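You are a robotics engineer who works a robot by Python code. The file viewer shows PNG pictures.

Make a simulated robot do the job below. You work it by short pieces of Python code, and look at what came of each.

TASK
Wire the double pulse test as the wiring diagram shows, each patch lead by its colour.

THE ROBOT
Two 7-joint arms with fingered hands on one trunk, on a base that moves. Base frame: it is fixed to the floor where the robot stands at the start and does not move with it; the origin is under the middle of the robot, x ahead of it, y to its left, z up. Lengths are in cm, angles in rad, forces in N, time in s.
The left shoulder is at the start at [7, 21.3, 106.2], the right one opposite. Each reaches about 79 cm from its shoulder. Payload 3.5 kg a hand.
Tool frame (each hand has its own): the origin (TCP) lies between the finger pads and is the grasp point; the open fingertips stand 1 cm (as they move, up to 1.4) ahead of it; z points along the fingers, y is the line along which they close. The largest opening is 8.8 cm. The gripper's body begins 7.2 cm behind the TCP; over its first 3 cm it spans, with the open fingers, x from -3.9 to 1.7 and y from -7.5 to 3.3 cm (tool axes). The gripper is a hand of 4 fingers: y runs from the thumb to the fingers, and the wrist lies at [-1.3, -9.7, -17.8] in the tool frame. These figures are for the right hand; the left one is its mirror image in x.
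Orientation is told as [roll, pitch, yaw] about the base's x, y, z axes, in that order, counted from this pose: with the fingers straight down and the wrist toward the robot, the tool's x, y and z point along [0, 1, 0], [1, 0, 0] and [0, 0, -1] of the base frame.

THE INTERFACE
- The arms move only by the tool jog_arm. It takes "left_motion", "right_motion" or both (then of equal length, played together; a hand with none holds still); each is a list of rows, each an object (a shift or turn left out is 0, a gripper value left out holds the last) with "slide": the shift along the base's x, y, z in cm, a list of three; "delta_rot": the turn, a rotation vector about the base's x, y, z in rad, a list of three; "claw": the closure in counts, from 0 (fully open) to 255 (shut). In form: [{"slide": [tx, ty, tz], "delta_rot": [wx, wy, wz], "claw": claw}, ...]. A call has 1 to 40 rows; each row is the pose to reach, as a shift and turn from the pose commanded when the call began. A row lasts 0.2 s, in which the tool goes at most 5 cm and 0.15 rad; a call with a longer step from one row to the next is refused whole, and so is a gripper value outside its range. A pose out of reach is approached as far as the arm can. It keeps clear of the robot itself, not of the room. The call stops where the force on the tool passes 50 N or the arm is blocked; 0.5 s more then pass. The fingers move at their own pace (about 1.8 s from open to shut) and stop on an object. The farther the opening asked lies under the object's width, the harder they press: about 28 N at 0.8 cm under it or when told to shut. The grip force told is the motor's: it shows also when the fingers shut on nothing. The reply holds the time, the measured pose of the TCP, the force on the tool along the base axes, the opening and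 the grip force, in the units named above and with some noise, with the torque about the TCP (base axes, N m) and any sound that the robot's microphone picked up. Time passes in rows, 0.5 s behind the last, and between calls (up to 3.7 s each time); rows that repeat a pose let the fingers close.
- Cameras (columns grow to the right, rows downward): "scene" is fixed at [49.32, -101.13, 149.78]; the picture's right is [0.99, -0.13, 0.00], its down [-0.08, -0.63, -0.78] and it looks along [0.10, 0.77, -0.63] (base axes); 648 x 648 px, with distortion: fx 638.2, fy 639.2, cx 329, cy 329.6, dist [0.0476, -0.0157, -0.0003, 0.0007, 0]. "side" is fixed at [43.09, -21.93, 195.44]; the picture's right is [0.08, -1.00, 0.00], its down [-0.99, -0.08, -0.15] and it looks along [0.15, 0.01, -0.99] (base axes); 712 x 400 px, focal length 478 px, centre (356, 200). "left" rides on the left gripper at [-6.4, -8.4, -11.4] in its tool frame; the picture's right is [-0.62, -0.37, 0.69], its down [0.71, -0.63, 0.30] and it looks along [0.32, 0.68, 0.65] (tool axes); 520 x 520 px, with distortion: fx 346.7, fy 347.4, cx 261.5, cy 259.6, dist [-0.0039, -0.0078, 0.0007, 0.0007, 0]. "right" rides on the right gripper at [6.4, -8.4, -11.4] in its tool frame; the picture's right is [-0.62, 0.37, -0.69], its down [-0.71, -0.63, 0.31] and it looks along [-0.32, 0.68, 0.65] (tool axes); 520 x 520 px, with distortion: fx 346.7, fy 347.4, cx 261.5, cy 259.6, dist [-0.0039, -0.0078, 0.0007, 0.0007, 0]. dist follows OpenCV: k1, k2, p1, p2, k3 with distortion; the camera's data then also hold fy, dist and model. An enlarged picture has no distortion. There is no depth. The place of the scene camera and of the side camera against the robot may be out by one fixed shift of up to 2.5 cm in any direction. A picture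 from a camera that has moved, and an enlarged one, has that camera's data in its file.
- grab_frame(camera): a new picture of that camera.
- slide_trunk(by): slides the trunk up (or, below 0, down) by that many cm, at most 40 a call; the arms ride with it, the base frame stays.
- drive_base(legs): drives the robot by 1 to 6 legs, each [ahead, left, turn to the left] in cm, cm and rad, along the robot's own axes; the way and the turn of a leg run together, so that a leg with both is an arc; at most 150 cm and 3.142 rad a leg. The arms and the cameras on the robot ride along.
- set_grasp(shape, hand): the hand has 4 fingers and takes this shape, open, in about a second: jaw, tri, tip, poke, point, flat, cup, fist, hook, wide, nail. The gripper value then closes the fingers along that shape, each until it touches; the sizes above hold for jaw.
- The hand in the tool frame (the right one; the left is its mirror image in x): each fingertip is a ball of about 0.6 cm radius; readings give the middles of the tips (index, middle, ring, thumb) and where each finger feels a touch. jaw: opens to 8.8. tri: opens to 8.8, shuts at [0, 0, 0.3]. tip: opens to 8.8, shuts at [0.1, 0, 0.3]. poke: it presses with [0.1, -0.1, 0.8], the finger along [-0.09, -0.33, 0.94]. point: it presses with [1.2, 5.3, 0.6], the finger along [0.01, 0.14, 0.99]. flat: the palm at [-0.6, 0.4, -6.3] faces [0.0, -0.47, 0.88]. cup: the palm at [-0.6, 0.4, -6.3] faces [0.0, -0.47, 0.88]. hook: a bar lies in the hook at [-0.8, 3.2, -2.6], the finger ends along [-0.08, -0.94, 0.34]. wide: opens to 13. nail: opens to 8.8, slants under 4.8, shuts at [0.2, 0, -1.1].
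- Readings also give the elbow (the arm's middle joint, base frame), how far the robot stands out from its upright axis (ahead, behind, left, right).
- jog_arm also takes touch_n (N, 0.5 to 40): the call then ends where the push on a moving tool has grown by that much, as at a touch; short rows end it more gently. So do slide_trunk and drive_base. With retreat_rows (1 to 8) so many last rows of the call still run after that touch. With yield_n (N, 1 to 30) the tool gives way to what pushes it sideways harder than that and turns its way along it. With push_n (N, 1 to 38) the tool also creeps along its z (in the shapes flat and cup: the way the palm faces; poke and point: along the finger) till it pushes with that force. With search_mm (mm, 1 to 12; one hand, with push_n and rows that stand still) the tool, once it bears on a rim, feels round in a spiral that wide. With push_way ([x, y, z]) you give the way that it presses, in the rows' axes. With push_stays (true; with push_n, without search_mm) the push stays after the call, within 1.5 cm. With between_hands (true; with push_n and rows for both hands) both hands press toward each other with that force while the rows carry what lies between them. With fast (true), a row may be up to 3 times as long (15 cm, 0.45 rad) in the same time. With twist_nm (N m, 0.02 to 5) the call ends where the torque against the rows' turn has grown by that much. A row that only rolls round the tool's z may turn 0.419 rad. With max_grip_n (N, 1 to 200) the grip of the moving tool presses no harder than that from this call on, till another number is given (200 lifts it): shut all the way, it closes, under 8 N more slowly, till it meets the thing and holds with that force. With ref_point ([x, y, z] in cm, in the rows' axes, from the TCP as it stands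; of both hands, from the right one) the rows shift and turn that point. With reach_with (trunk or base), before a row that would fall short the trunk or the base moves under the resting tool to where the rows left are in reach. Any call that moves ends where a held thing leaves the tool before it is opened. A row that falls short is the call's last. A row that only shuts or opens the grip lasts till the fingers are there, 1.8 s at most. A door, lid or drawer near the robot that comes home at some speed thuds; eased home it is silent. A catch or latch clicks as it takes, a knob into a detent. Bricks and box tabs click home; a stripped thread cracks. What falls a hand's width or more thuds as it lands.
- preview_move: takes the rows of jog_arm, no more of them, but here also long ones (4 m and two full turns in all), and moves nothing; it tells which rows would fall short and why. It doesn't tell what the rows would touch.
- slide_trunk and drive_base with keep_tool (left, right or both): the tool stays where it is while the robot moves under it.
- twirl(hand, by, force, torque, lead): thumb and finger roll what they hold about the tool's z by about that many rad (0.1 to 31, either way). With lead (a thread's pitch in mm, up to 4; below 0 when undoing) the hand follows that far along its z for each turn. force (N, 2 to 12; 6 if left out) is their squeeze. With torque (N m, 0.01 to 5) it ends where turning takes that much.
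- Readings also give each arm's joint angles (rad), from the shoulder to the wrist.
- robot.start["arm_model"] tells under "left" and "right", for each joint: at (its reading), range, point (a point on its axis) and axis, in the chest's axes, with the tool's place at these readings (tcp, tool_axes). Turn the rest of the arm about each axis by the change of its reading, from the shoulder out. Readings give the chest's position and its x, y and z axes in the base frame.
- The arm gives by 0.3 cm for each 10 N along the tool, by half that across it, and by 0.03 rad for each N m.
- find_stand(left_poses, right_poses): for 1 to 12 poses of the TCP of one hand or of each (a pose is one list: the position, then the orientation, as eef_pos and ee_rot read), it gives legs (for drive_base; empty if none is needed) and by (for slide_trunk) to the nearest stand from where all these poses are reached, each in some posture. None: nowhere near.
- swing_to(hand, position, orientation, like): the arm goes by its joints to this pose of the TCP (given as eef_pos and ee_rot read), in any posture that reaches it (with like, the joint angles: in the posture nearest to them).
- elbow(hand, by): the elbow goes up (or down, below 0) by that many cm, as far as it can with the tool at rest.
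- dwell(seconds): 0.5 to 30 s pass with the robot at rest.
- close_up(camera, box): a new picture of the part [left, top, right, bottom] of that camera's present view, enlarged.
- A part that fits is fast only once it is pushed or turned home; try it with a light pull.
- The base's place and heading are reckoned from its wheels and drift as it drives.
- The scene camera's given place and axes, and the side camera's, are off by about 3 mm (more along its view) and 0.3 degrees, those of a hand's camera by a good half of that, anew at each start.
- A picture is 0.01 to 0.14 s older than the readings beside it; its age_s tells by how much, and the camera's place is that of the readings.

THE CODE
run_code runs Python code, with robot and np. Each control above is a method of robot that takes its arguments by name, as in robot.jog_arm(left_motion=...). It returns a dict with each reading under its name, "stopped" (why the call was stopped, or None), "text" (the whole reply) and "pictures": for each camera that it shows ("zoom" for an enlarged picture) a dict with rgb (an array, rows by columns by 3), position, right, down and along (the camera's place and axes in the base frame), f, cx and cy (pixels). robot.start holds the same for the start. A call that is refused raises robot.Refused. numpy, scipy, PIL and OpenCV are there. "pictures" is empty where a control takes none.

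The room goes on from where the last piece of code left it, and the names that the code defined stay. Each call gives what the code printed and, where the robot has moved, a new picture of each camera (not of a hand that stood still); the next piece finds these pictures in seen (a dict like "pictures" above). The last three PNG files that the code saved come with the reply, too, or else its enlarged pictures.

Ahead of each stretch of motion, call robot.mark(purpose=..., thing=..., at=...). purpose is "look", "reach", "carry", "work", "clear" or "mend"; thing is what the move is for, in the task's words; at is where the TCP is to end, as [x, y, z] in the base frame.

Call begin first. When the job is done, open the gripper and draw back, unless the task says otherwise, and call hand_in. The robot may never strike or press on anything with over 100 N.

Request:
begin()

```text
The code runs in /workdir/runs/start0.
time_s: 0.0
left_eef_pos: [49.47, 7.18, 115.13]
left_ee_rot: [0.0, 0.002, -0.001]
left_wrist_force: [-0.2, -0.7, 0.5]
left_wrist_torque: [0.03, 0.01, 0.02]
left_gripper_width: 8.77
left_grip_force: 0.1
left_shape: jaw
left_fingertips: [[-0.46, 4.83, 0.2], [0.9, 5.02, 0.31], [2.28, 4.97, 0.02], [0.06, -4.93, 0.14]]
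left_joint angles: [2.892, 0.129, 0.791, 1.581, 0.887, -0.661, -0.155]
left_elbow: [16.28, 22.93, 134.55]
right_eef_pos: [40.49, -39.04, 112.24]
right_ee_rot: [0.0, 0.002, -0.001]
right_wrist_force: [-0.1, -0.4, 0.5]
right_wrist_torque: [0.02, 0.01, -0.01]
right_gripper_width: 8.75
right_grip_force: 0.1
right_shape: jaw
right_fingertips: [[0.53, 4.91, 0.17], [-0.92, 4.95, 0.31], [-2.27, 5.09, 0.04], [-0.08, -4.96, 0.13]]
right_joint angles: [2.964, -0.134, -1.079, 1.854, -1.0, -0.607, -0.14]
right_elbow: [13.66, -19.8, 135.2]
trunk travel left (down, up): [-62.5, 21.5]
robot x, y, heading: [0.25, -0.11, 0.002]
stands out: [55.8, 26.5, 29.8, 44.3]
chest position: [0.2, -0.06, 106.2]
chest axes: [[1.0, 0.0, -0.0022], [0.0, 1.0, 0.0007], [0.0022, -0.0007, 1.0]]
at 0 s; pictures: scene, right, left, side
```

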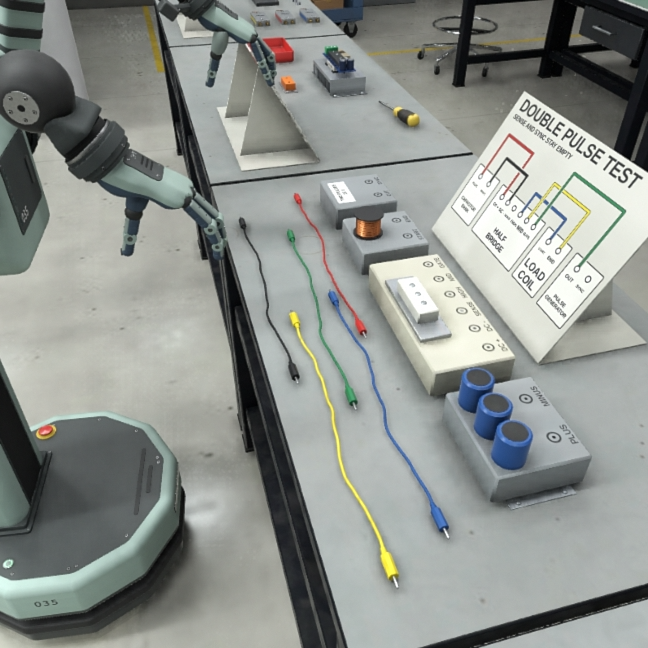

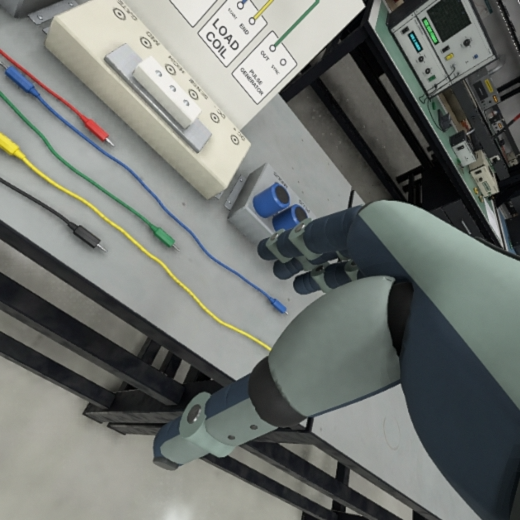

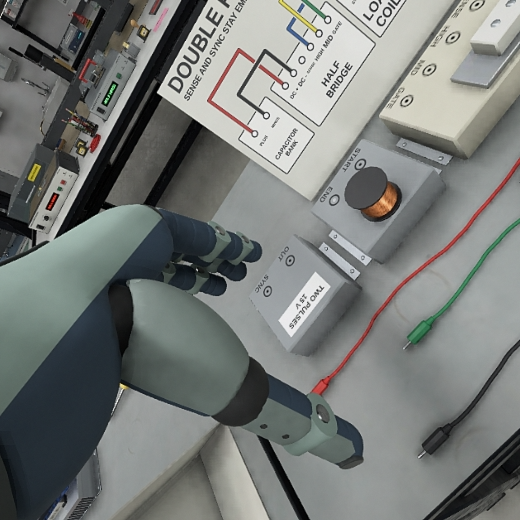

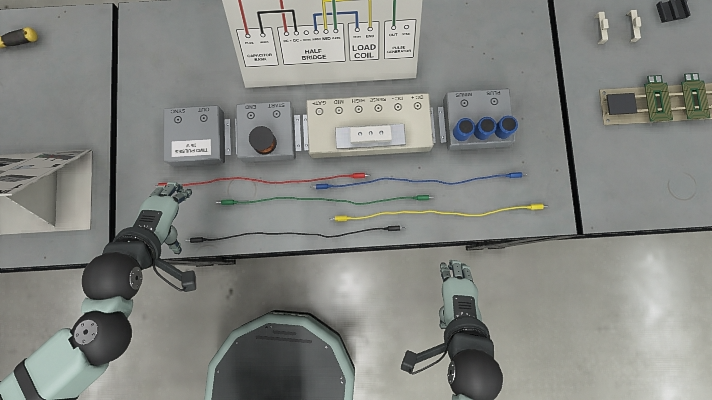

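```python
from PIL import Image
import numpy as np
print(robot.start.keys())
print({k:{kk:vv for kk,vv in v.items() if kk!='rgb'} for k,v in robot.start['pictures'].items()})
def cu(cam,box,name):
    r=robot.close_up(camera=cam,box=box)
    p=r['pictures']['zoom']
    Image.fromarray(p['rgb']).save(name)
    print(name,p['rgb'].shape,{k:v for k,v in p.items() if k!='rgb'})
    return p
z1=cu('scene',[430,80,648,370],'z1.png')
z2=cu('side',[215,0,430,100],'z2.png')
z3=cu('left',[150,0,410,220],'z3.png')
```

```text
dict_keys(['stopped', 'text', 'time_s', 'left_eef_pos', 'left_ee_rot', 'left_wrist_force', 'left_wrist_torque', 'left_gripper_width', 'left_grip_force', 'left_shape', 'left_fingertips', 'left_joint angles', 'left_elbow', 'right_eef_pos', 'right_ee_rot', 'right_wrist_force', 'right_wrist_torque', 'right_gripper_width', 'right_grip_force', 'right_shape', 'right_fingertips', 'right_joint angles', 'right_elbow', 'trunk travel left (down, up)', 'robot x, y, heading', 'stands out', 'chest position', 'chest axes', 'pictures', 'arm_model'])
{'scene': {'position': array([  49.32, -101.13,  149.78]), 'right': array([ 0.9914, -0.1306,  0.    ]), 'down': array([-0.0824, -0.6255, -0.7758]), 'along': array([ 0.1013,  0.7692, -0.6309]), 'f': 638.2, 'cx': 329.0, 'cy': 329.6, 'fy': 639.2, 'dist': array([ 0.0476, -0.0157, -0.0003,  0.0007,  0.    ]), 'model': 'radial', 'age_s': 0.05}, 'right': {'position': array([ 32.21, -32.51, 123.73]), 'right': array([ 0.3688, -0.6209,  0.6917]), 'down': array([-0.6302, -0.7141, -0.305 ]), 'along': array([ 0.6833, -0.3234, -0.6547]), 'f': 346.7, 'cx': 261.5, 'cy': 259.6, 'fy': 347.4, 'dist': array([-0.0039, -0.0078,  0.0007,  0.0007,  0.    ]), 'model': 'radial', 'age_s': 0.036}, 'left': {'position': array([ 41.15,   0.8 , 126.5 ]), 'right':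 array([-0.3674, -0.62  , -0.6933]), 'down': array([-0.631 ,  0.7138, -0.3038]), 'along': array([ 0.6833,  0.3259, -0.6535]), 'f': 346.7, 'cx': 261.5, 'cy': 259.6, 'fy': 347.4, 'dist': array([-0.0039, -0.0078,  0.0007,  0.0007,  0.    ]), 'model': 'radial', 'age_s': 0.044}, 'side': {'position': array([ 43.09, -21.93, 195.44]), 'right': array([ 0.0795, -0.9968,  0.    ]), 'down': array([-0.9858, -0.0786, -0.1483]), 'along': array([ 0.1478,  0.0118, -0.9889]), 'f': 477.8, 'cx': 356.0, 'cy': 200.0, 'age_s': 0.051}}
z1.png (648, 648, 3) {'position': array([  49.32, -101.13,  149.78]), 'right': array([ 0.9914, -0.1306,  0.    ]), 'down': array([-0.0824, -0.6255, -0.7758]), 'along': array([ 0.1013,  0.7692, -0.6309]), 'f': 1438.8, 'cx': -91.0, 'cy': 557.0, 'age_s': 0.05}
z2.png (400, 712, 3) {'position': array([ 43.09, -21.93, 195.44]), 'right': array([ 0.0795, -0.9968,  0.    ]), 'down': array([-0.9858, -0.0786, -0.1483]), 'along': array([ 0.1478,  0.0118, -0.9889]), 'f': 1582.2, 'cx': 466.9, 'cy': 662.3, 'age_s': 0.051}
z3.png (520, 520, 3) {'position': array([ 41.15,   0.8 , 126.5 ]), 'right': array([-0.3674, -0.62  , -0.6933]), 'down': array([-0.631 ,  0.7138, -0.3038]), 'along': array([ 0.6833,  0.3259, -0.6535]), 'f': 688.0, 'cx': 223.2, 'cy': 532.4, 'age_s': 0.044}
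at 0 s; pictures: z1.png, z2.png, z3.png
```

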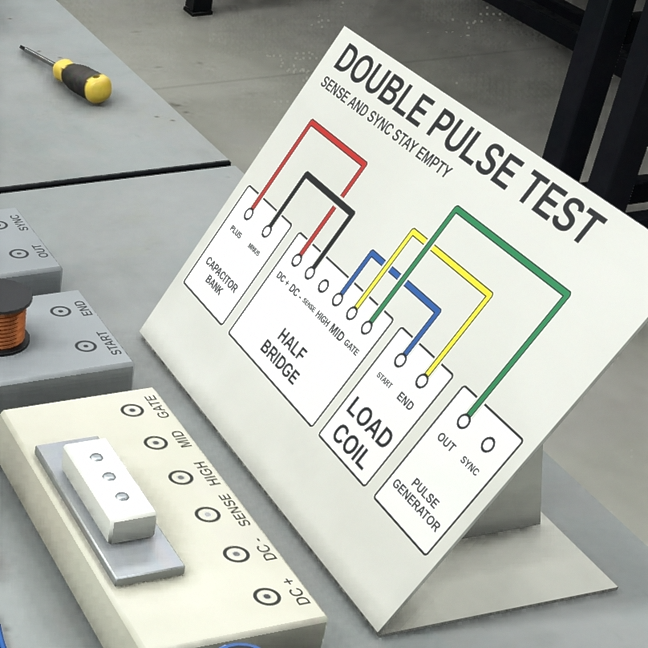

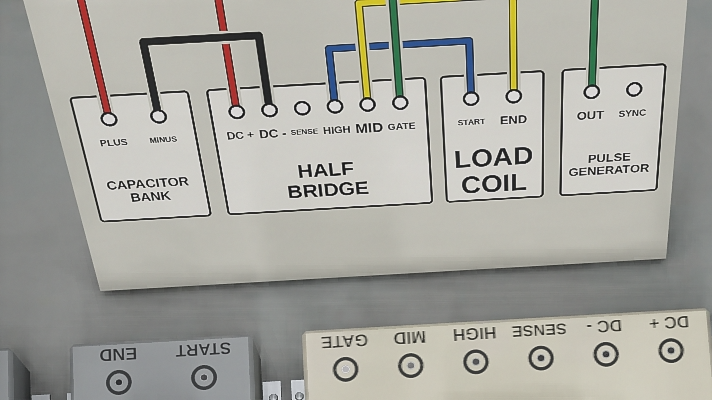

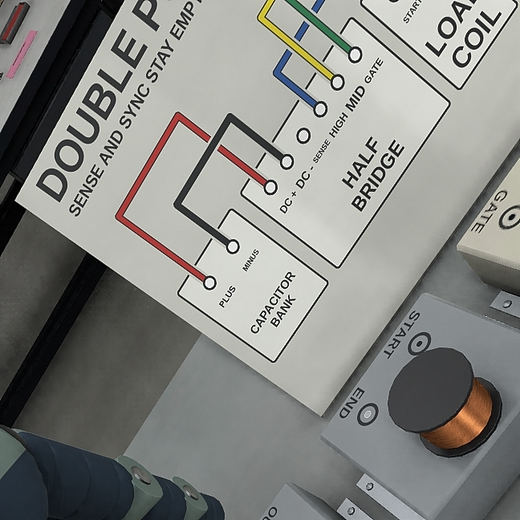

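```python
za=cu('side',[150,80,330,181],'z1.png')
zb=cu('side',[290,75,470,176],'z2.png')
zc=cu('side',[420,70,600,171],'z3.png')
print(robot.start['arm_model'])
```

```text
z1.png (400, 712, 3) {'position': array([ 43.09, -21.93, 195.44]), 'right': array([ 0.0795, -0.9968,  0.    ]), 'down': array([-0.9858, -0.0786, -0.1483]), 'along': array([ 0.1478,  0.0118, -0.9889]), 'f': 1889.9, 'cx': 814.8, 'cy': 474.9, 'age_s': 0.051}
z2.png (400, 712, 3) {'position': array([ 43.09, -21.93, 195.44]), 'right': array([ 0.0795, -0.9968,  0.    ]), 'down': array([-0.9858, -0.0786, -0.1483]), 'along': array([ 0.1478,  0.0118, -0.9889]), 'f': 1889.9, 'cx': 261.1, 'cy': 494.7, 'age_s': 0.051}
z3.png (400, 712, 3) {'position': array([ 43.09, -21.93, 195.44]), 'right': array([ 0.0795, -0.9968,  0.    ]), 'down': array([-0.9858, -0.0786, -0.1483]), 'along': array([ 0.1478,  0.0118, -0.9889]), 'f': 1889.9, 'cx': -253.2, 'cy': 514.5, 'age_s': 0.051}
{'left': {'at': [2.89201, 0.12985, 0.78994, 1.58162, 0.88645, -0.66096, -0.15499], 'range': [[-1.15192, 2.96706], [-0.40143, 2.56563], [-2.56563, 2.56563], [0.03491, 2.51327], [-1.46608, 1.46608], [-2.00713, 2.00713], [-3.00197, 3.00197]], 'point': [[6.77, 14.61, 0.02], [6.77, 21.36, 0.02], [8.92, 22.51, 8.53], [15.97, 23.17, 28.14], [32.26, 7.88, 28.86], [39.2, 8.57, 26.96], [42.53, 8.56, 22.58]], 'axis': [[0.0, -1.0, 0.0007], [-0.9696, 0.0002, 0.2448], [-0.2428, -0.1302, -0.9613], [0.6664, 0.6978, -0.2628], [0.2503, 0.1226, 0.9604], [0.123, -0.9879, 0.094], [-0.6044, 0.0006, 0.7967]], 'slides': [False, False, False, False, False, False, False], 'tcp': [48.95, 7.29, 9.21], 'tool_axes': [[0.0, 1.0, -0.0007], [1.0, 0.0, 0.0033], [0.0033, -0.0007, -1.0]]}, 'right': {'at': [2.96322, -0.13491, -1.07931, 1.85354, -1.00042, -0.6079, -0.13998], 'range':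 [[-1.15192, 2.96706], [-0.40143, 2.56563], [-2.56563, 2.56563], [0.03491, 2.51327], [-1.46608, 1.46608], [-2.00713, 2.00713], [-3.00197, 3.00197]], 'point': [[6.77, -14.47, 0.04], [6.77, -21.22, 0.05], [8.31, -20.02, 8.68], [13.3, -19.75, 28.93], [23.43, -39.51, 26.37], [30.28, -40.09, 24.12], [33.6, -40.09, 19.74]], 'axis': [[0.0, -1.0, 0.0007], [0.9845, -0.0001, -0.1754], [0.1738, 0.1352, 0.9755], [0.8569, 0.4674, -0.2174], [-0.3023, 0.1139, -0.9464], [-0.1112, -0.9903, -0.0837], [0.6045, -0.0006, -0.7966]], 'slides': [False, False, False, False, False, False, False], 'tcp': [40.02, -38.84, 6.37], 'tool_axes': [[0.0, 1.0, -0.0007], [1.0, 0.0, 0.0033], [0.0033, -0.0007, -1.0]]}}
at 0 s; pictures: z1.png, z2.png, z3.png
```

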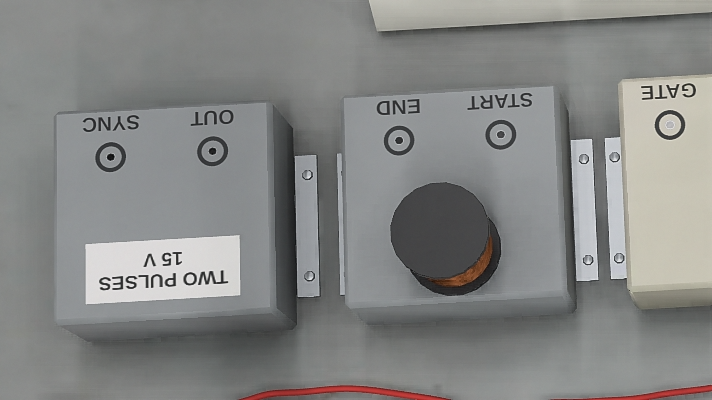

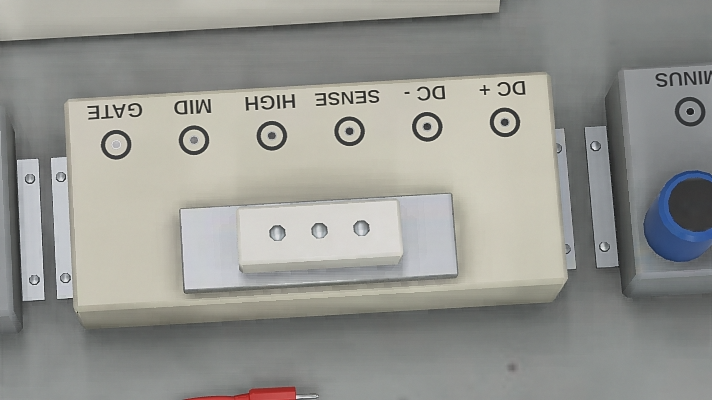

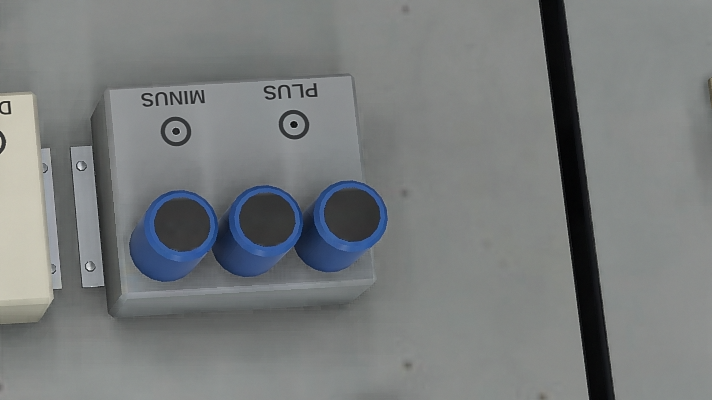

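```python
sa=cu('scene',[300,150,460,310],'z1.png')
sb=cu('scene',[380,240,540,400],'z2.png')
sc=cu('scene',[440,350,600,510],'z3.png')
```

```text
z1.png (648, 648, 3) {'position': array([  49.32, -101.13,  149.78]), 'right': array([ 0.9914, -0.1306,  0.    ]), 'down': array([-0.0824, -0.6255, -0.7758]), 'along': array([ 0.1013,  0.7692, -0.6309]), 'f': 2590.3, 'cx': 117.5, 'cy': 726.1, 'age_s': 0.05}
z2.png (648, 648, 3) {'position': array([  49.32, -101.13,  149.78]), 'right': array([ 0.9914, -0.1306,  0.    ]), 'down': array([-0.0824, -0.6255, -0.7758]), 'along': array([ 0.1013,  0.7692, -0.6309]), 'f': 2591.7, 'cx': -205.5, 'cy': 362.6, 'age_s': 0.05}
z3.png (648, 648, 3) {'position': array([  49.32, -101.13,  149.78]), 'right': array([ 0.9914, -0.1306,  0.    ]), 'down': array([-0.0824, -0.6255, -0.7758]), 'along': array([ 0.1013,  0.7692, -0.6309]), 'f': 2600.9, 'cx': -448.4, 'cy': -82.4, 'age_s': 0.05}
at 0 s; pictures: z1.png, z2.png, z3.png
```

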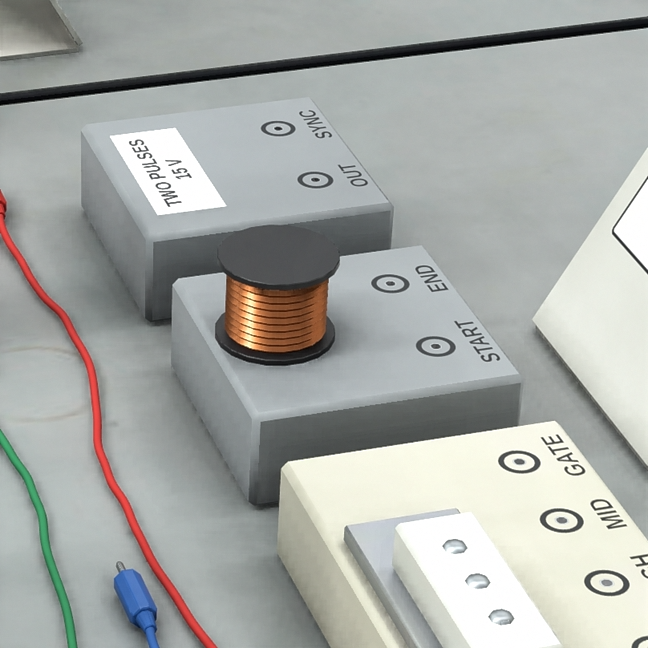

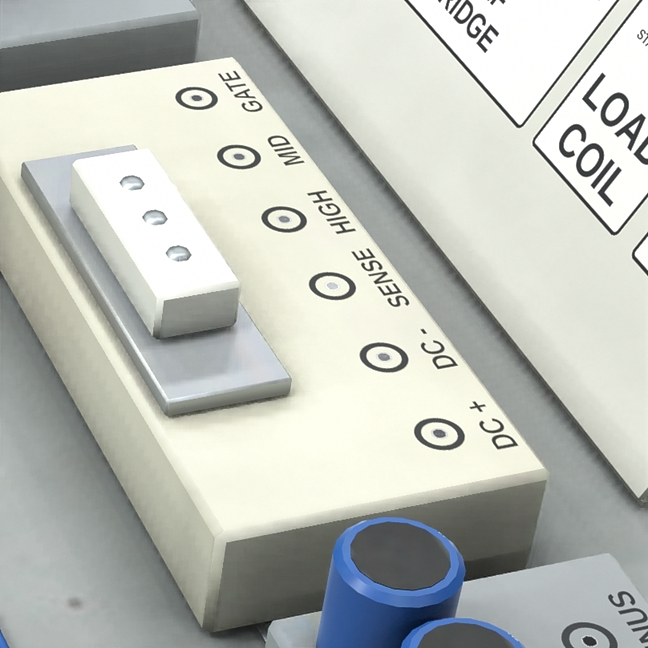

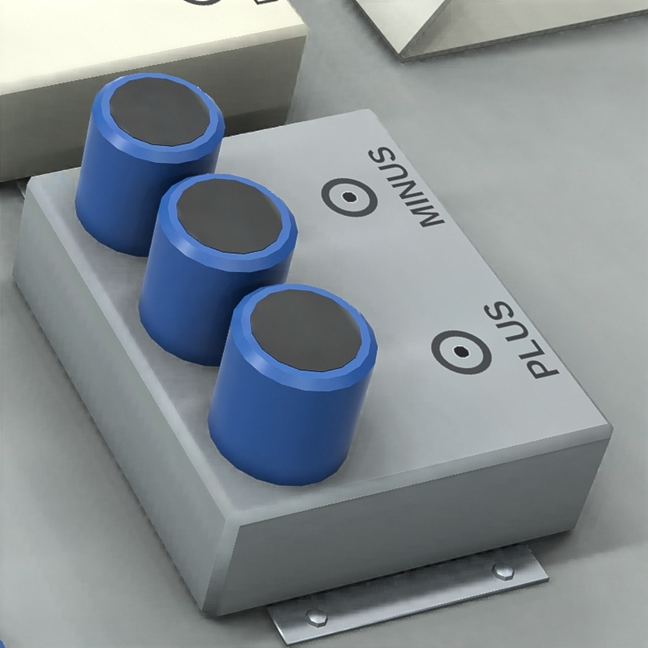

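```python
pa=cu('scene',[340,490,470,620],'z1.png')
pb=cu('scene',[270,280,410,420],'z2.png')
pc=cu('scene',[220,170,340,290],'z3.png')
```

```text
z1.png (648, 648, 3) {'position': array([  49.32, -101.13,  149.78]), 'right': array([ 0.9914, -0.1306,  0.    ]), 'down': array([-0.0824, -0.6255, -0.7758]), 'along': array([ 0.1013,  0.7692, -0.6309]), 'f': 3196.1, 'cx': -54.2, 'cy': -794.8, 'age_s': 0.05}
z2.png (648, 648, 3) {'position': array([  49.32, -101.13,  149.78]), 'right': array([ 0.9914, -0.1306,  0.    ]), 'down': array([-0.0824, -0.6255, -0.7758]), 'along': array([ 0.1013,  0.7692, -0.6309]), 'f': 2957.0, 'cx': 273.1, 'cy': 229.6, 'age_s': 0.05}
z3.png (648, 648, 3) {'position': array([  49.32, -101.13,  149.78]), 'right': array([ 0.9914, -0.1306,  0.    ]), 'down': array([-0.0824, -0.6255, -0.7758]), 'along': array([ 0.1013,  0.7692, -0.6309]), 'f': 3449.1, 'cx': 588.3, 'cy': 859.9, 'age_s': 0.05}
at 0 s; pictures: z1.png, z2.png, z3.png
```

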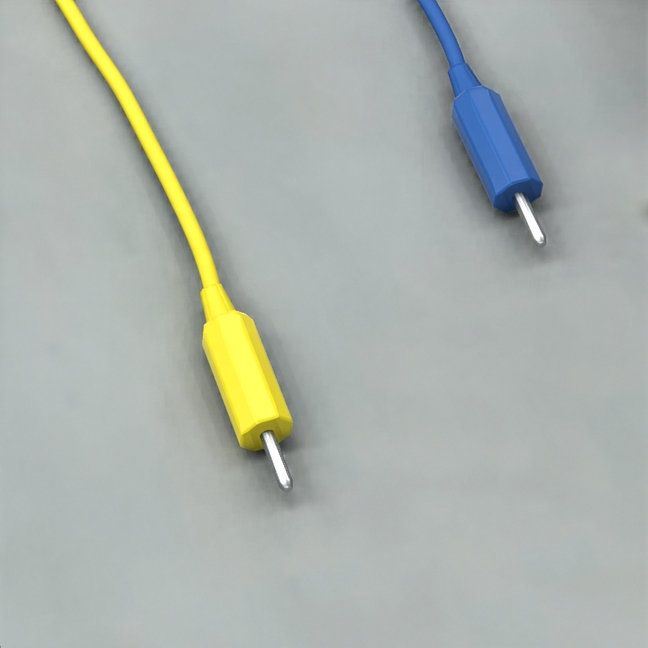

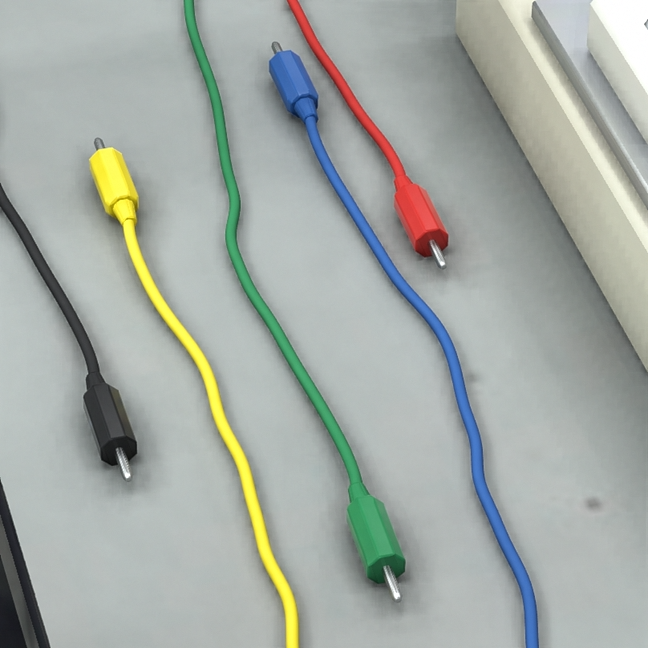

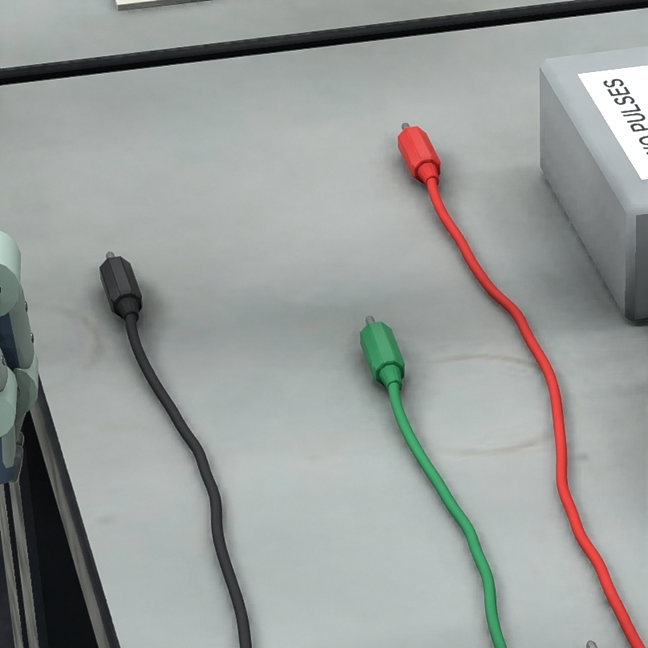

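```python
qa=cu('side',[145,160,305,250],'z1.png')
qb=cu('side',[295,160,455,250],'z2.png')
qc=cu('side',[430,160,590,250],'z3.png')
```

```text
z1.png (400, 712, 3) {'position': array([ 43.09, -21.93, 195.44]), 'right': array([ 0.0795, -0.9968,  0.    ]), 'down': array([-0.9858, -0.0786, -0.1483]), 'along': array([ 0.1478,  0.0118, -0.9889]), 'f': 2123.5, 'cx': 938.2, 'cy': 177.8, 'age_s': 0.051}
z2.png (400, 712, 3) {'position': array([ 43.09, -21.93, 195.44]), 'right': array([ 0.0795, -0.9968,  0.    ]), 'down': array([-0.9858, -0.0786, -0.1483]), 'along': array([ 0.1478,  0.0118, -0.9889]), 'f': 2123.5, 'cx': 271.6, 'cy': 177.8, 'age_s': 0.051}
z3.png (400, 712, 3) {'position': array([ 43.09, -21.93, 195.44]), 'right': array([ 0.0795, -0.9968,  0.    ]), 'down': array([-0.9858, -0.0786, -0.1483]), 'along': array([ 0.1478,  0.0118, -0.9889]), 'f': 2123.5, 'cx': -328.4, 'cy': 177.8, 'age_s': 0.051}
at 0 s; pictures: z1.png, z2.png, z3.png
```

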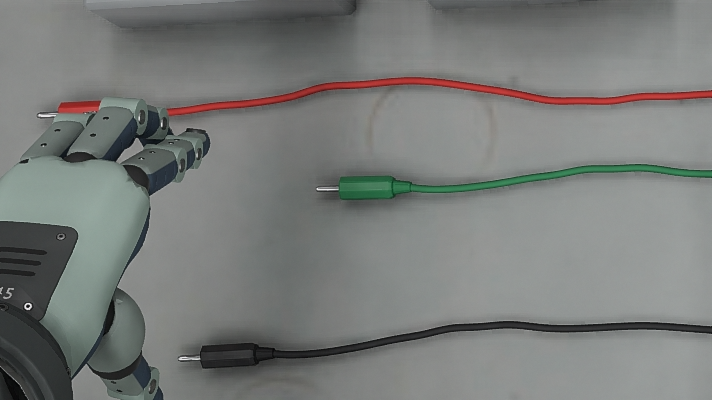

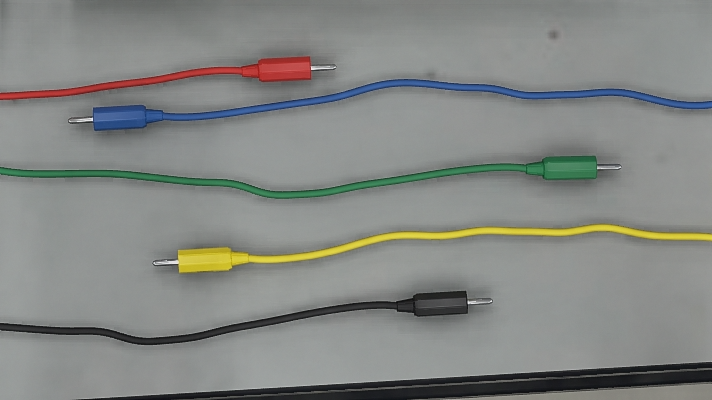

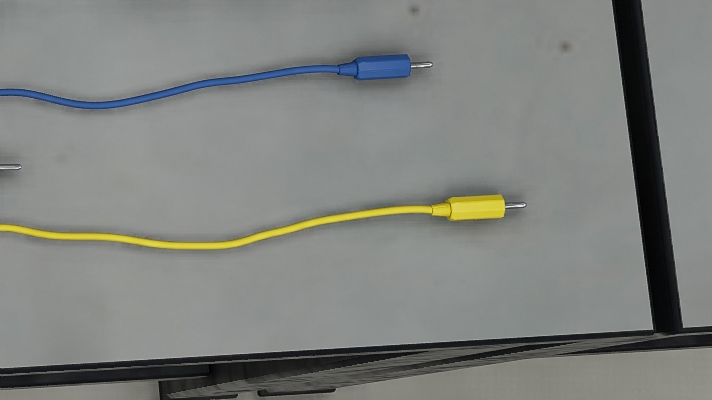

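```python
ra=cu('right',[100,0,270,170],'z1.png')
rb=cu('right',[60,100,300,340],'z2.png')
la=cu('left',[240,130,420,310],'z3.png')
```

```text
z1.png (520, 520, 3) {'position': array([ 32.21, -32.51, 123.73]), 'right': array([ 0.3688, -0.6209,  0.6917]), 'down': array([-0.6302, -0.7141, -0.305 ]), 'along': array([ 0.6833, -0.3234, -0.6547]), 'f': 1046.1, 'cx': 493.4, 'cy': 790.0, 'age_s': 0.036}
z2.png (520, 520, 3) {'position': array([ 32.21, -32.51, 123.73]), 'right': array([ 0.3688, -0.6209,  0.6917]), 'down': array([-0.6302, -0.7141, -0.305 ]), 'along': array([ 0.6833, -0.3234, -0.6547]), 'f': 746.9, 'cx': 436.9, 'cy': 346.1, 'age_s': 0.036}
z3.png (520, 520, 3) {'position': array([ 41.15,   0.8 , 126.5 ]), 'right': array([-0.3674, -0.62  , -0.6933]), 'down': array([-0.631 ,  0.7138, -0.3038]), 'along': array([ 0.6833,  0.3259, -0.6535]), 'f': 1000.0, 'cx': 62.0, 'cy': 374.4, 'age_s': 0.044}
at 0 s; pictures: z1.png, z2.png, z3.png
```

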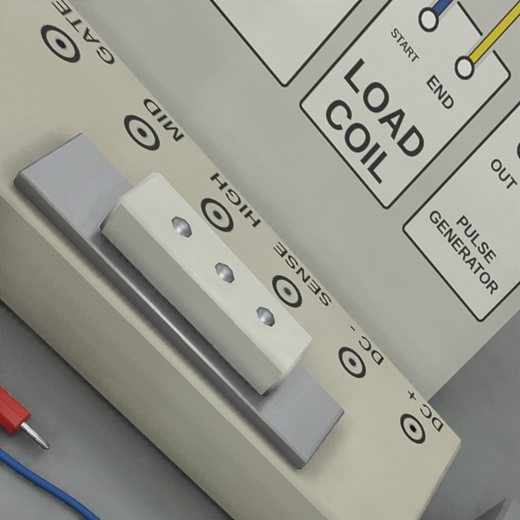

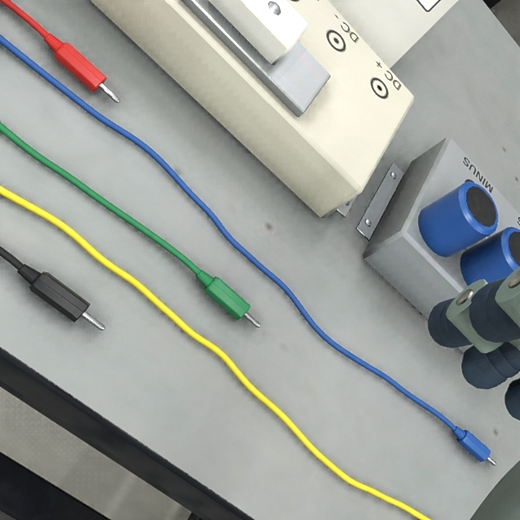

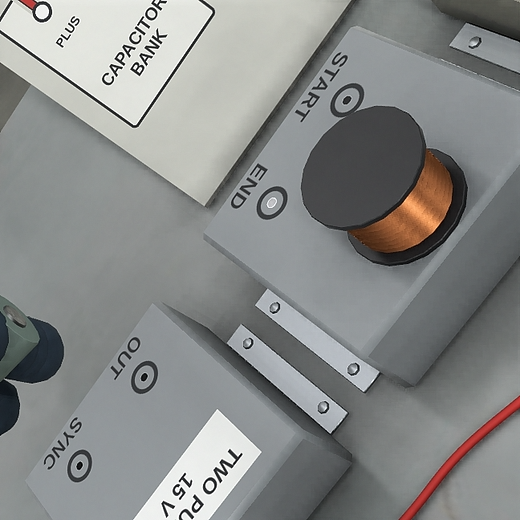

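```python
import cv2
from scipy.optimize import least_squares
from scipy.spatial.transform import Rotation as Rot
def camR(p): return np.array([p['right'],p['down'],p['along']],float)
def proj(p,X):
    c=(np.asarray(X,float)-p['position'])@camR(p).T
    x=c[...,0]/c[...,2]; y=c[...,1]/c[...,2]
    if 'dist' in p and p.get('dist') is not None:
        k1,k2,p1,p2,k3=p['dist']; r2=x*x+y*y
        d=1+k1*r2+k2*r2*r2+k3*r2**3
        x,y=x*d+2*p1*x*y+p2*(r2+2*x*x), y*d+p1*(r2+2*y*y)+2*p2*x*y
    return np.stack([p['f']*x+p['cx'],p.get('fy',p['f'])*y+p['cy']],-1)
def ray(p,uv):
    if 'dist' in p and p.get('dist') is not None:
        K=np.array([[p['f'],0,p['cx']],[0,p.get('fy',p['f']),p['cy']],[0,0,1]])
        x,y=cv2.undistortPoints(np.array([[uv]],float),K,np.array(p['dist'],float))[0,0]
    else:
        x=(uv[0]-p['cx'])/p['f']; y=(uv[1]-p['cy'])/p['f']
    d=np.array([x,y,1.])@camR(p); return d/np.linalg.norm(d)
def onz(p,uv,z):
    d=ray(p,uv); return p['position']+d*(z-p['position'][2])/d[2]
def ringc(p,uv,rad=30):
    g=cv2.cvtColor(p['rgb'],cv2.COLOR_RGB2GRAY).astype(float)
    u,v=int(round(uv[0])),int(round(uv[1]))
    x0,y0=max(u-rad,0),max(v-rad,0)
    sub=g[y0:v+rad+1,x0:u+rad+1]
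    bg=np.percentile(sub,70); lo=np.percentile(sub,3)
    m=(sub<(bg+lo)/2).astype(np.uint8)
    cs,h=cv2.findContours(m,cv2.RETR_CCOMP,cv2.CHAIN_APPROX_NONE)
    best=None
    for c in cs:
        if len(c)>20 and cv2.pointPolygonTest(c,(float(uv[0]-x0),float(uv[1]-y0)),False)>0:
            e=cv2.fitEllipse(c)
            if np.hypot(e[0][0]+x0-uv[0],e[0][1]+y0-uv[1])<3 and (best is None or e[1][0]>best[1][0]): best=e
    if best is None: return None
    return np.array([best[0][0]+x0,best[0][1]+y0]),best[1]
obs=[]
def add(cam,p,d,ring=True):
    for k,uv in d.items():
        if ring:
            r=ringc(p,uv,36)
            if r is not None: uv=r[0]
            else: print('no ring',cam,k)
        obs.append((cam,p,k,np.array(uv,float)))
add('side',za,dict(SYNC=(110.5,156.5),OUT=(212.5,151),END=(399,140),START=(500.5,134)))
add('side',zb,dict(GATE=(116,144.5),MID=(194,140),HIGH=(272,135.5),SENSE=(349.5,131),DCm=(427.5,126.5),DCp=(505,122)))
add('side',zc,dict(MINUS=(176,131),PLUS=(294,124)))
add('scene',sa,dict(SYNC=(278,128),OUT=(315,179.5),END=(390,283.5),START=(435,346)))
add('scene',sb,dict(GATE=(196.5,97.5),MID=(239,156.5),HIGH=(284,219),SENSE=(332.5,286),DCm=(384,357),DCp=(439.5,433.5)))
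add('scene',sc,dict(MINUS=(349,197),PLUS=(461,352)))
add('right',ra,dict(GATE=(60.5,44),MID=(141,132),HIGH=(216.5,215),SENSE=(286.5,291),DCm=(351.5,362),DCp=(413,429)))
add('left',la,dict(START=(346.5,100),END=(272,202),OUT=(144.5,377),SYNC=(79,466)))
add('side',qa,dict(rL=(37,115),gL=(316,189),kL=(178,358)),False)
add('side',qb,dict(rR=(336,67),bL=(68,121),gR=(621,166),yL=(153,263),kR=(493,300)),False)
add('side',qc,dict(bR=(432,64),yR=(526,205)),False)
add('scene',pa,dict(yR=(288,488),bR=(543,243)),False)
add('scene',pb,dict(rR=(443,266),gR=(398,598),kR=(129,477),yL=(98,140),bL=(275,43)),False)
add('scene',pc,dict(rL=(405,125),gL=(370,318),kL=(109,254)),False)
add('right',rb,dict(rR=(118,102),gR=(259,326),kR=(104,328),bR=(495,464)),False)
lb=cu('left',[380,310,480,410],'z1.png')
lc=cu('left',[390,395,490,495],'z2.png')
ld=cu('left',[370,20,490,140],'z3.png')
```

```text
z1.png (520, 520, 3) {'position': array([ 41.15,   0.8 , 126.5 ]), 'right': array([-0.3674, -0.62  , -0.6933]), 'down': array([-0.631 ,  0.7138, -0.3038]), 'along': array([ 0.6833,  0.3259, -0.6535]), 'f': 1791.8, 'cx': -612.5, 'cy': -258.8, 'age_s': 0.044}
z2.png (520, 520, 3) {'position': array([ 41.15,   0.8 , 126.5 ]), 'right': array([-0.3674, -0.62  , -0.6933]), 'down': array([-0.631 ,  0.7138, -0.3038]), 'along': array([ 0.6833,  0.3259, -0.6535]), 'f': 1774.3, 'cx': -657.8, 'cy': -691.5, 'age_s': 0.044}
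z3.png (520, 520, 3) {'position': array([ 41.15,   0.8 , 126.5 ]), 'right': array([-0.3674, -0.62  , -0.6933]), 'down': array([-0.631 ,  0.7138, -0.3038]), 'along': array([ 0.6833,  0.3259, -0.6535]), 'f': 1474.0, 'cx': -461.3, 'cy': 1028.3, 'age_s': 0.044}
at 0 s; pictures: z1.png, z2.png, z3.png
```

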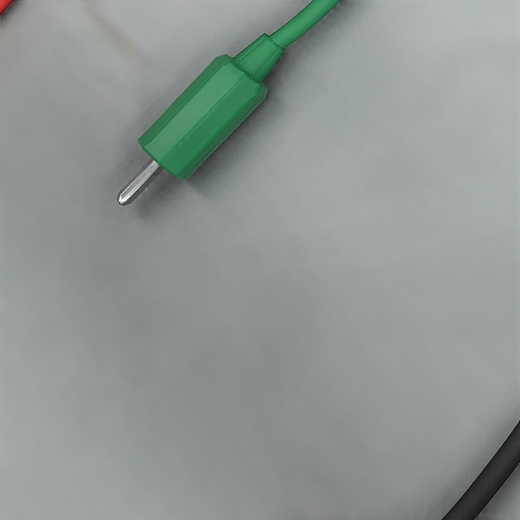

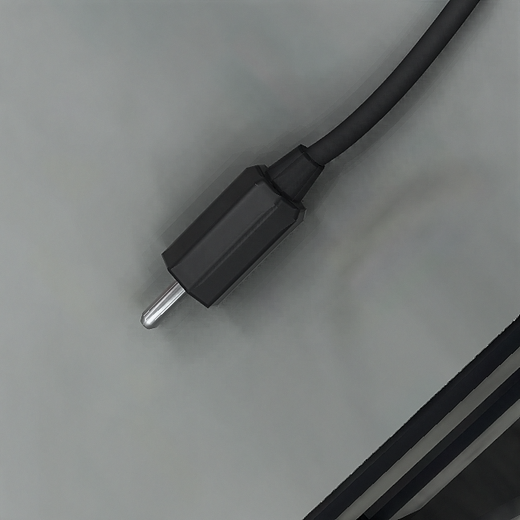

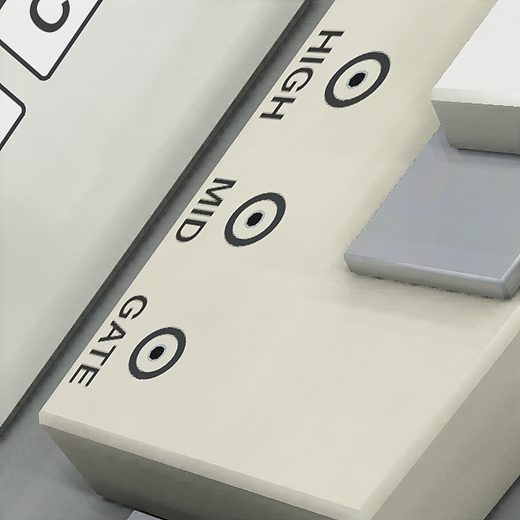

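```python
add('left',lb,dict(gL=(120,203)),False)
add('left',lc,dict(kL=(144,325)),False)
add('left',ld,dict(GATE=(157,353),MID=(255,219),HIGH=(357,79)))
names=sorted(set(o[2] for o in obs))
cams=['scene','side','left','right']
def adj(p,cam,C):
    dt,dr=C[cam]
    q=dict(p); R=camR(p)@Rot.from_rotvec(dr).as_matrix().T
    q['position']=p['position']+dt; q['right'],q['down'],q['along']=R
    return q
def tri(lst):
    A=np.zeros((3,3));b=np.zeros(3)
    for p,uv in lst:
        d=ray(p,uv);M=np.eye(3)-np.outer(d,d);A+=M;b+=M@p['position']
    return np.linalg.solve(A,b)
X0=np.array([tri([(o[1],o[3]) for o in obs if o[2]==n]) for n in names])
def unpack(x):
    sh=x[:3]; C={}
    for i,c in enumerate(cams):
        C[c]=(x[3+6*i:6+6*i]+(sh if i<2 else 0),x[6+6*i:9+6*i])
    return sh,C,x[27:].reshape(-1,3)
def res(x):
    sh,C,X=unpack(x); r=list(sh/1.5)
    for i,c in enumerate(cams):
        s=1 if i<2 else .6
        r+=list(x[3+6*i:6+6*i]/(0.3*s))+list(x[6+6*i:9+6*i]/(0.004*s))
    for c,p,k,uv in obs:
        r+=list((proj(adj(p,c,C),X[names.index(k)])-uv)/(0.7 if len(k)>2 else 1.5))
    return np.array(r)
s=least_squares(res,np.r_[np.zeros(27),X0.ravel()])
sh,C,X=unpack(s.x); print(s.cost,sh)
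for c in cams: print(c,np.round(C[c][0],2),np.round(C[c][1],4))
cov=np.linalg.inv(s.jac.T@s.jac); sd=np.sqrt(np.diag(cov))[27:].reshape(-1,3)
P={}
for n,x,x0,e in zip(names,X,X0,sd): P[n]=x; print(n,np.round(x,2),np.round(x0,2),np.round(e,2))
print(np.round(res(s.x)[27:],1))
```

```text
2.5612325467591353 [ 0.01087899 -0.97873935  0.85019571]
scene [ 0.08 -0.99  0.88] [ 0.0005 -0.0024 -0.0007]
side [-0.05 -1.    0.86] [0.0003 0.0013 0.0016]
left [-0.08 -0.01  0.03] [-0.0004  0.0004 -0.0008]
right [ 0.08  0.02 -0.05] [-0.0001  0.0003 -0.0003]
DCm [ 81.6  -29.58  89.15] [ 81.4  -29.13  88.94] [0.26 0.17 0.23]
DCp [ 82.25 -34.12  89.14] [ 82.02 -33.67  88.97] [0.26 0.18 0.23]
END [76.75  4.41 89.23] [76.63  4.76 89.  ] [0.24 0.18 0.24]
GATE [ 79.01 -11.37  89.18] [ 78.85 -11.09  89.1 ] [0.25 0.16 0.23]
HIGH [ 80.32 -20.46  89.15] [ 80.11 -20.15  89.12] [0.25 0.16 0.23]
MID [ 79.66 -15.91  89.17] [ 79.48 -15.62  89.11] [0.25 0.16 0.23]
MINUS [ 83.79 -45.    89.13] [ 83.74 -44.05  88.24] [0.27 0.21 0.24]
OUT [75.21 15.26 89.25] [75.15 15.62 88.93] [0.24 0.21 0.25]
PLUS [ 84.78 -51.94  89.12] [ 84.72 -50.99  88.24] [0.28 0.23 0.24]
SENSE [ 80.95 -25.02  89.16] [ 80.79 -24.58  88.92] [0.25 0.17 0.23]
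START [77.6  -1.52 89.22] [77.44 -1.16 89.03] [0.24 0.17 0.23]
SYNC [74.36 21.18 89.26] [74.33 21.57 88.89] [0.24 0.24 0.26]
bL [ 61.75 -10.48  84.79] [61.7  -9.53 83.9 ] [0.19 0.18 0.26]
bR [ 69.01 -61.61  84.72] [ 68.73 -60.99  84.75] [0.23 0.26 0.26]
gL [56.29 11.3  84.81] [56.32 11.75 84.33] [0.18 0.2  0.28]
gR [ 61.65 -39.99  84.81] [ 61.55 -39.52  84.59] [0.2  0.2  0.25]
kL [46.75 17.38 84.85] [46.8  17.96 84.17] [0.16 0.22 0.3 ]
kR [ 53.98 -33.68  84.88] [ 53.96 -33.21  84.52] [0.17 0.18 0.26]
rL [59.02 26.6  84.85] [58.99 27.56 83.94] [0.2  0.29 0.31]
rR [ 65.8  -24.49  84.79] [ 65.76 -24.    84.41] [0.2  0.17 0.25]
yL [ 54.52 -15.68  84.75] [ 54.47 -14.72  83.87] [0.17 0.18 0.26]
yR [ 61.79 -66.81  84.73] [ 61.71 -65.86  83.88] [0.21 0.28 0.29]
[-0.1  0.   0.1 -0.   0.2  0.   0.1 -0.1 -0.   0.1 -0.1 -0.1 -0.3 -0.2
  0.1 -0.   0.2  0.   0.  -0.  -0.   0.1 -0.   0.1  0.   0.  -0.   0.
  0.1 -0.1  0.  -0.1 -0.2 -0.  -0.1  0.   0.1  0.1 -0.  -0.   0.  -0.
  0.  -0.   0.  -0.   0.  -0.   0.3  0.1  0.   0.  -0.3 -0.1 -0.1 -0.
 -0.1 -0.1 -0.1  0.   0.1  0.1 -0.   0.1 -0.   0.   0.  -0.  -0.   0.
  0.  -0.1 -0.   0.6 -0.1  0.1  0.  -0.4 -0.1  0.4  0.  -0.  -0.   0.3
 -0.2 -0.2  0.  -0.2 -0.1  0.  -0.  -0.  -0.1  0.2  0.1  0.   0.2 -0.
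 -0.   0.  -0.3  0.1  0.  -0.  -0.4  0.2  0.6 -0.1  0.3 -0.3  0.2 -0.2
  0.  -0.1  0.1  0.4 -0.1 -0.1  0.   0.  -0.1  0.1  0.  -0.   0.1 -0.2]
at 0 s; pictures: none, as the robot has not moved
```

```python
def A(p,cam): return adj(p,cam,C)
U=np.array([P['PLUS']-P['SYNC']])[0]; V=-U/np.linalg.norm(U); V[2]=0; U=np.array([V[1],-V[0],0]); TH=np.arctan2(U[1],U[0]); print('bench yaw',TH,U,V)
def uv(X): return np.round([X@U,X@V,X[2]],2)
for n in names: print(n,uv(P[n]))
S=A(qb,'side')
for n,px in dict(tip=(153,263),front=(179,261.5),rear=(232,259),relief=(248,258.5),top=(205,248),bot=(205,272)).items(): print(n,uv(onz(S,px,84.8)))
S=A(qa,'side')
for n,px in dict(tip=(316,189),front=(340,188),rear=(394,187),relief=(411,187),top=(365,176),bot=(365,199.5)).items(): print(n,uv(onz(S,px,84.8)))
print('coil top',uv(tri([(A(za,'side'),(440,230)),(A(sa,'scene'),(279,254)),(A(la,'left'),(363,164))])))
print('coil r',np.linalg.norm(onz(A(za,'side'),(440,230),94)-onz(A(za,'side'),(489,230),94)))
for a,b in [((183,224),(157,115)),((268,219),(230,215)),((352,214),(305,331))]: print('cap top',uv(tri([(A(zc,'side'),a),(A(sc,'scene'),b)])))
print('cap r',np.linalg.norm(onz(A(zc,'side'),(183,224),94)-onz(A(zc,'side'),(217,224),94)))
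print('module',uv(tri([(A(zb,'side'),(398,200)),(A(sb,'scene'),(238,287))])),uv(tri([(A(zb,'side'),(240,265)),(A(sb,'scene'),(72,162))])))
st=robot.start['pictures']; SS=A(st['side'],'side'); SC=A(st['scene'],'scene')
print('sign bottom',uv(tri([(SS,(245,88)),(SC,(432,230))])),uv(tri([(SS,(416,78)),(SC,(540,364))])))
print('sign top left',uv(tri([(A(z1,'scene'),(345,27)),(A(z3,'left'),(15,201))])))
for px in [(120,263),(300,254),(570,235)]: print('edge',uv(onz(SS,px,84.15)))
for z in (20,25,30): print('base front',z,onz(SS,(280,311),z))
for n,(pp,px) in dict(g1=(za,(56,112)),g2=(za,(275,315)),c1=(za,(344,95)),c2=(za,(565,300)),h1=(zb,(66,100)),h2=(zb,(566,285)),k1=(zc,(107,89)),k2=(zc,(375,280))).items(): print(n,uv(onz(A(pp,'side'),px,89.15)))
e=cu('scene',[100,300,400,648],'z1.png')
```

```text
bench yaw 0.14152967892369672 [0.98999952 0.1410574  0.        ] [-0.1410574   0.98999952  0.        ]
DCm [ 76.61 -40.79  89.15]
DCp [ 76.61 -45.39  89.14]
END [76.61 -6.46 89.23]
GATE [ 76.61 -22.4   89.18]
HIGH [ 76.63 -31.58  89.15]
MID [ 76.62 -26.99  89.17]
MINUS [ 76.61 -56.37  89.13]
OUT [76.61  4.5  89.25]
PLUS [ 76.61 -63.38  89.12]
SENSE [ 76.62 -36.19  89.16]
START [ 76.61 -12.45  89.22]
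SYNC [76.61 10.48 89.26]
bL [ 59.65 -19.09  84.79]
bR [ 59.63 -70.73  84.72]
gL [57.32  3.25 84.81]
gR [ 55.39 -48.28  84.81]
kL [48.73 10.61 84.85]
kR [ 48.68 -40.96  84.88]
rL [62.18 18.01 84.85]
rR [ 61.68 -33.52  84.79]
yL [ 51.76 -23.21  84.75]
yR [ 51.75 -74.85  84.73]
tip [ 51.75 -23.21  84.8 ]
front [ 51.75 -24.58  84.8 ]
rear [ 51.71 -27.38  84.8 ]
relief [ 51.69 -28.23  84.8 ]
top [ 52.38 -25.99  84.8 ]
bot [ 51.11 -25.92  84.8 ]
tip [57.3   3.25 84.8 ]
front [57.28  1.98 84.8 ]
rear [57.16 -0.88 84.8 ]
relief [57.11 -1.78 84.8 ]
top [57.84  0.64 84.8 ]
bot [56.58  0.67 84.8 ]
coil top [69.77 -9.57 93.4 ]
coil r 2.7345005551748285
cap top [ 69.57 -55.13  93.54]
cap top [ 69.6  -59.91  93.68]
cap top [ 69.61 -64.68  93.58]
cap r 1.9037714763755664
module [ 71.36 -38.5   91.88] [ 68.13 -29.28  91.97]
sign bottom [85.42 -4.24 84.39] [ 85.48 -46.34  84.46]
sign top left [100.36  -4.36 110.57]
edge [44.52 25.99 84.15]
edge [ 44.08 -15.92  84.15]
edge [ 44.68 -79.37  84.15]
base front 20 [26.58403854  3.29270681 20.        ]
base front 25 [27.05060979  2.54894583 25.        ]
base front 30 [27.51718104  1.80518485 30.        ]
g1 [79.58 13.7  89.15]
g2 [66.52  1.02 89.15]
c1 [79.6  -3.3  89.15]
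c2 [ 66.4  -15.82  89.15]
h1 [ 79.52 -19.6   89.15]
h2 [ 66.52 -48.18  89.15]
k1 [ 79.44 -52.55  89.15]
k2 [ 66.87 -67.14  89.15]
z1.png (648, 648, 3) {'position': array([  49.32, -101.13,  149.78]), 'right': array([ 0.9914, -0.1306,  0.    ]), 'down': array([-0.0824, -0.6255, -0.7758]), 'along': array([ 0.1013,  0.7692, -0.6309]), 'f': 1201.8, 'cx': 471.6, 'cy': 55.5, 'age_s': 0.05}
at 0 s; pictures: z1.png
```

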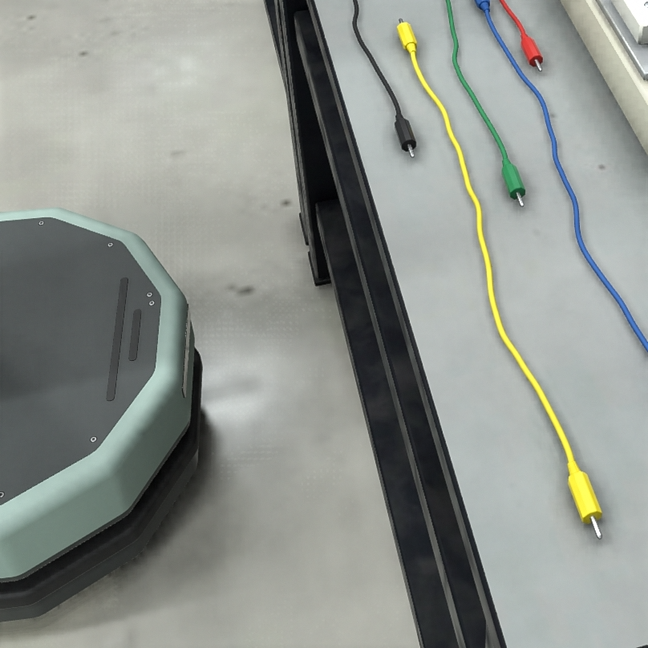

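```python
def B2W(p): return p[0]*U+p[1]*V+np.array([0,0,p[2]])
def W2B(X): X=np.asarray(X,float); return np.array([X@U,X@V,X[2]])
robot.mark(purpose='reach',thing='green patch lead',at=list(B2W([57.2,0,85])))
r=robot.set_grasp(shape='tip',hand='left')
robot.mark(purpose='reach',thing='green patch lead',at=list(B2W([55.4,-45,85])))
r=robot.set_grasp(shape='tip',hand='right')
print(r['text'])
h1=cu('scene',[60,110,250,300],'z1.png')
h2=cu('side',[380,245,560,346],'z2.png')
h3=cu('side',[70,170,290,294],'z3.png')
```

```text
time_s: 1.8
left_eef_pos: [49.43, 7.16, 115.13]
left_ee_rot: [0.002, 0.002, -0.001]
left_wrist_force: [0.6, 1.3, -0.2]
left_wrist_torque: [-0.04, -0.02, 0.0]
left_gripper_width: 8.77
left_grip_force: 0.1
left_shape: tip
left_fingertips: [[-0.06, 4.88, 0.26], [0.87, -0.23, -3.97], [2.06, -0.64, -4.61], [0.06, -4.93, 0.14]]
left_joint angles: [2.892, 0.129, 0.791, 1.581, 0.887, -0.663, -0.155]
left_elbow: [16.27, 23.03, 134.26]
right_eef_pos: [40.52, -39.01, 112.26]
right_ee_rot: [0.002, 0.002, -0.001]
right_wrist_force: [-0.5, -0.1, 0.6]
right_wrist_torque: [-0.04, 0.0, -0.01]
right_gripper_width: 8.81
right_grip_force: 0.1
right_shape: tip
right_fingertips: [[-0.03, 4.88, 0.18], [-0.84, -0.31, -3.53], [-2.02, -0.67, -4.27], [-0.08, -4.96, 0.13]]
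right_joint angles: [2.964, -0.134, -1.079, 1.852, -1.0, -0.609, -0.138]
right_elbow: [13.74, -19.86, 134.94]
trunk travel left (down, up): [-62.5, 21.5]
robot x, y, heading: [0.25, -0.11, 0.002]
stands out: [55.1, 26.5, 29.8, 44.3]
chest position: [0.2, -0.06, 106.2]
chest axes: [[1.0, 0.0, -0.0021], [0.0, 1.0, 0.0007], [0.0021, -0.0007, 1.0]]
z1.png (648, 648, 3) {'position': array([  49.32, -101.13,  149.78]), 'right': array([ 0.9914, -0.1306,  0.    ]), 'down': array([-0.0824, -0.6255, -0.7758]), 'along': array([ 0.1013,  0.7692, -0.6309]), 'f': 2192.6, 'cx': 917.8, 'cy': 748.5, 'age_s': 0.055}
z2.png (400, 712, 3) {'position': array([ 43.09, -21.93, 195.44]), 'right': array([ 0.0795, -0.9968,  0.    ]), 'down': array([-0.9858, -0.0786, -0.1483]), 'along': array([ 0.1478,  0.0118, -0.9889]), 'f': 1889.9, 'cx': -94.9, 'cy': -177.8, 'age_s': 0.056}
z3.png (400, 712, 3) {'position': array([ 43.09, -21.93, 195.44]), 'right': array([ 0.0795, -0.9968,  0.    ]), 'down': array([-0.9858, -0.0786, -0.1483]), 'along': array([ 0.1478,  0.0118, -0.9889]), 'f': 1541.2, 'cx': 923.7, 'cy': 96.8, 'age_s': 0.056}
at 2 s; pictures: scene, side, z1.png, z2.png, z3.png
```

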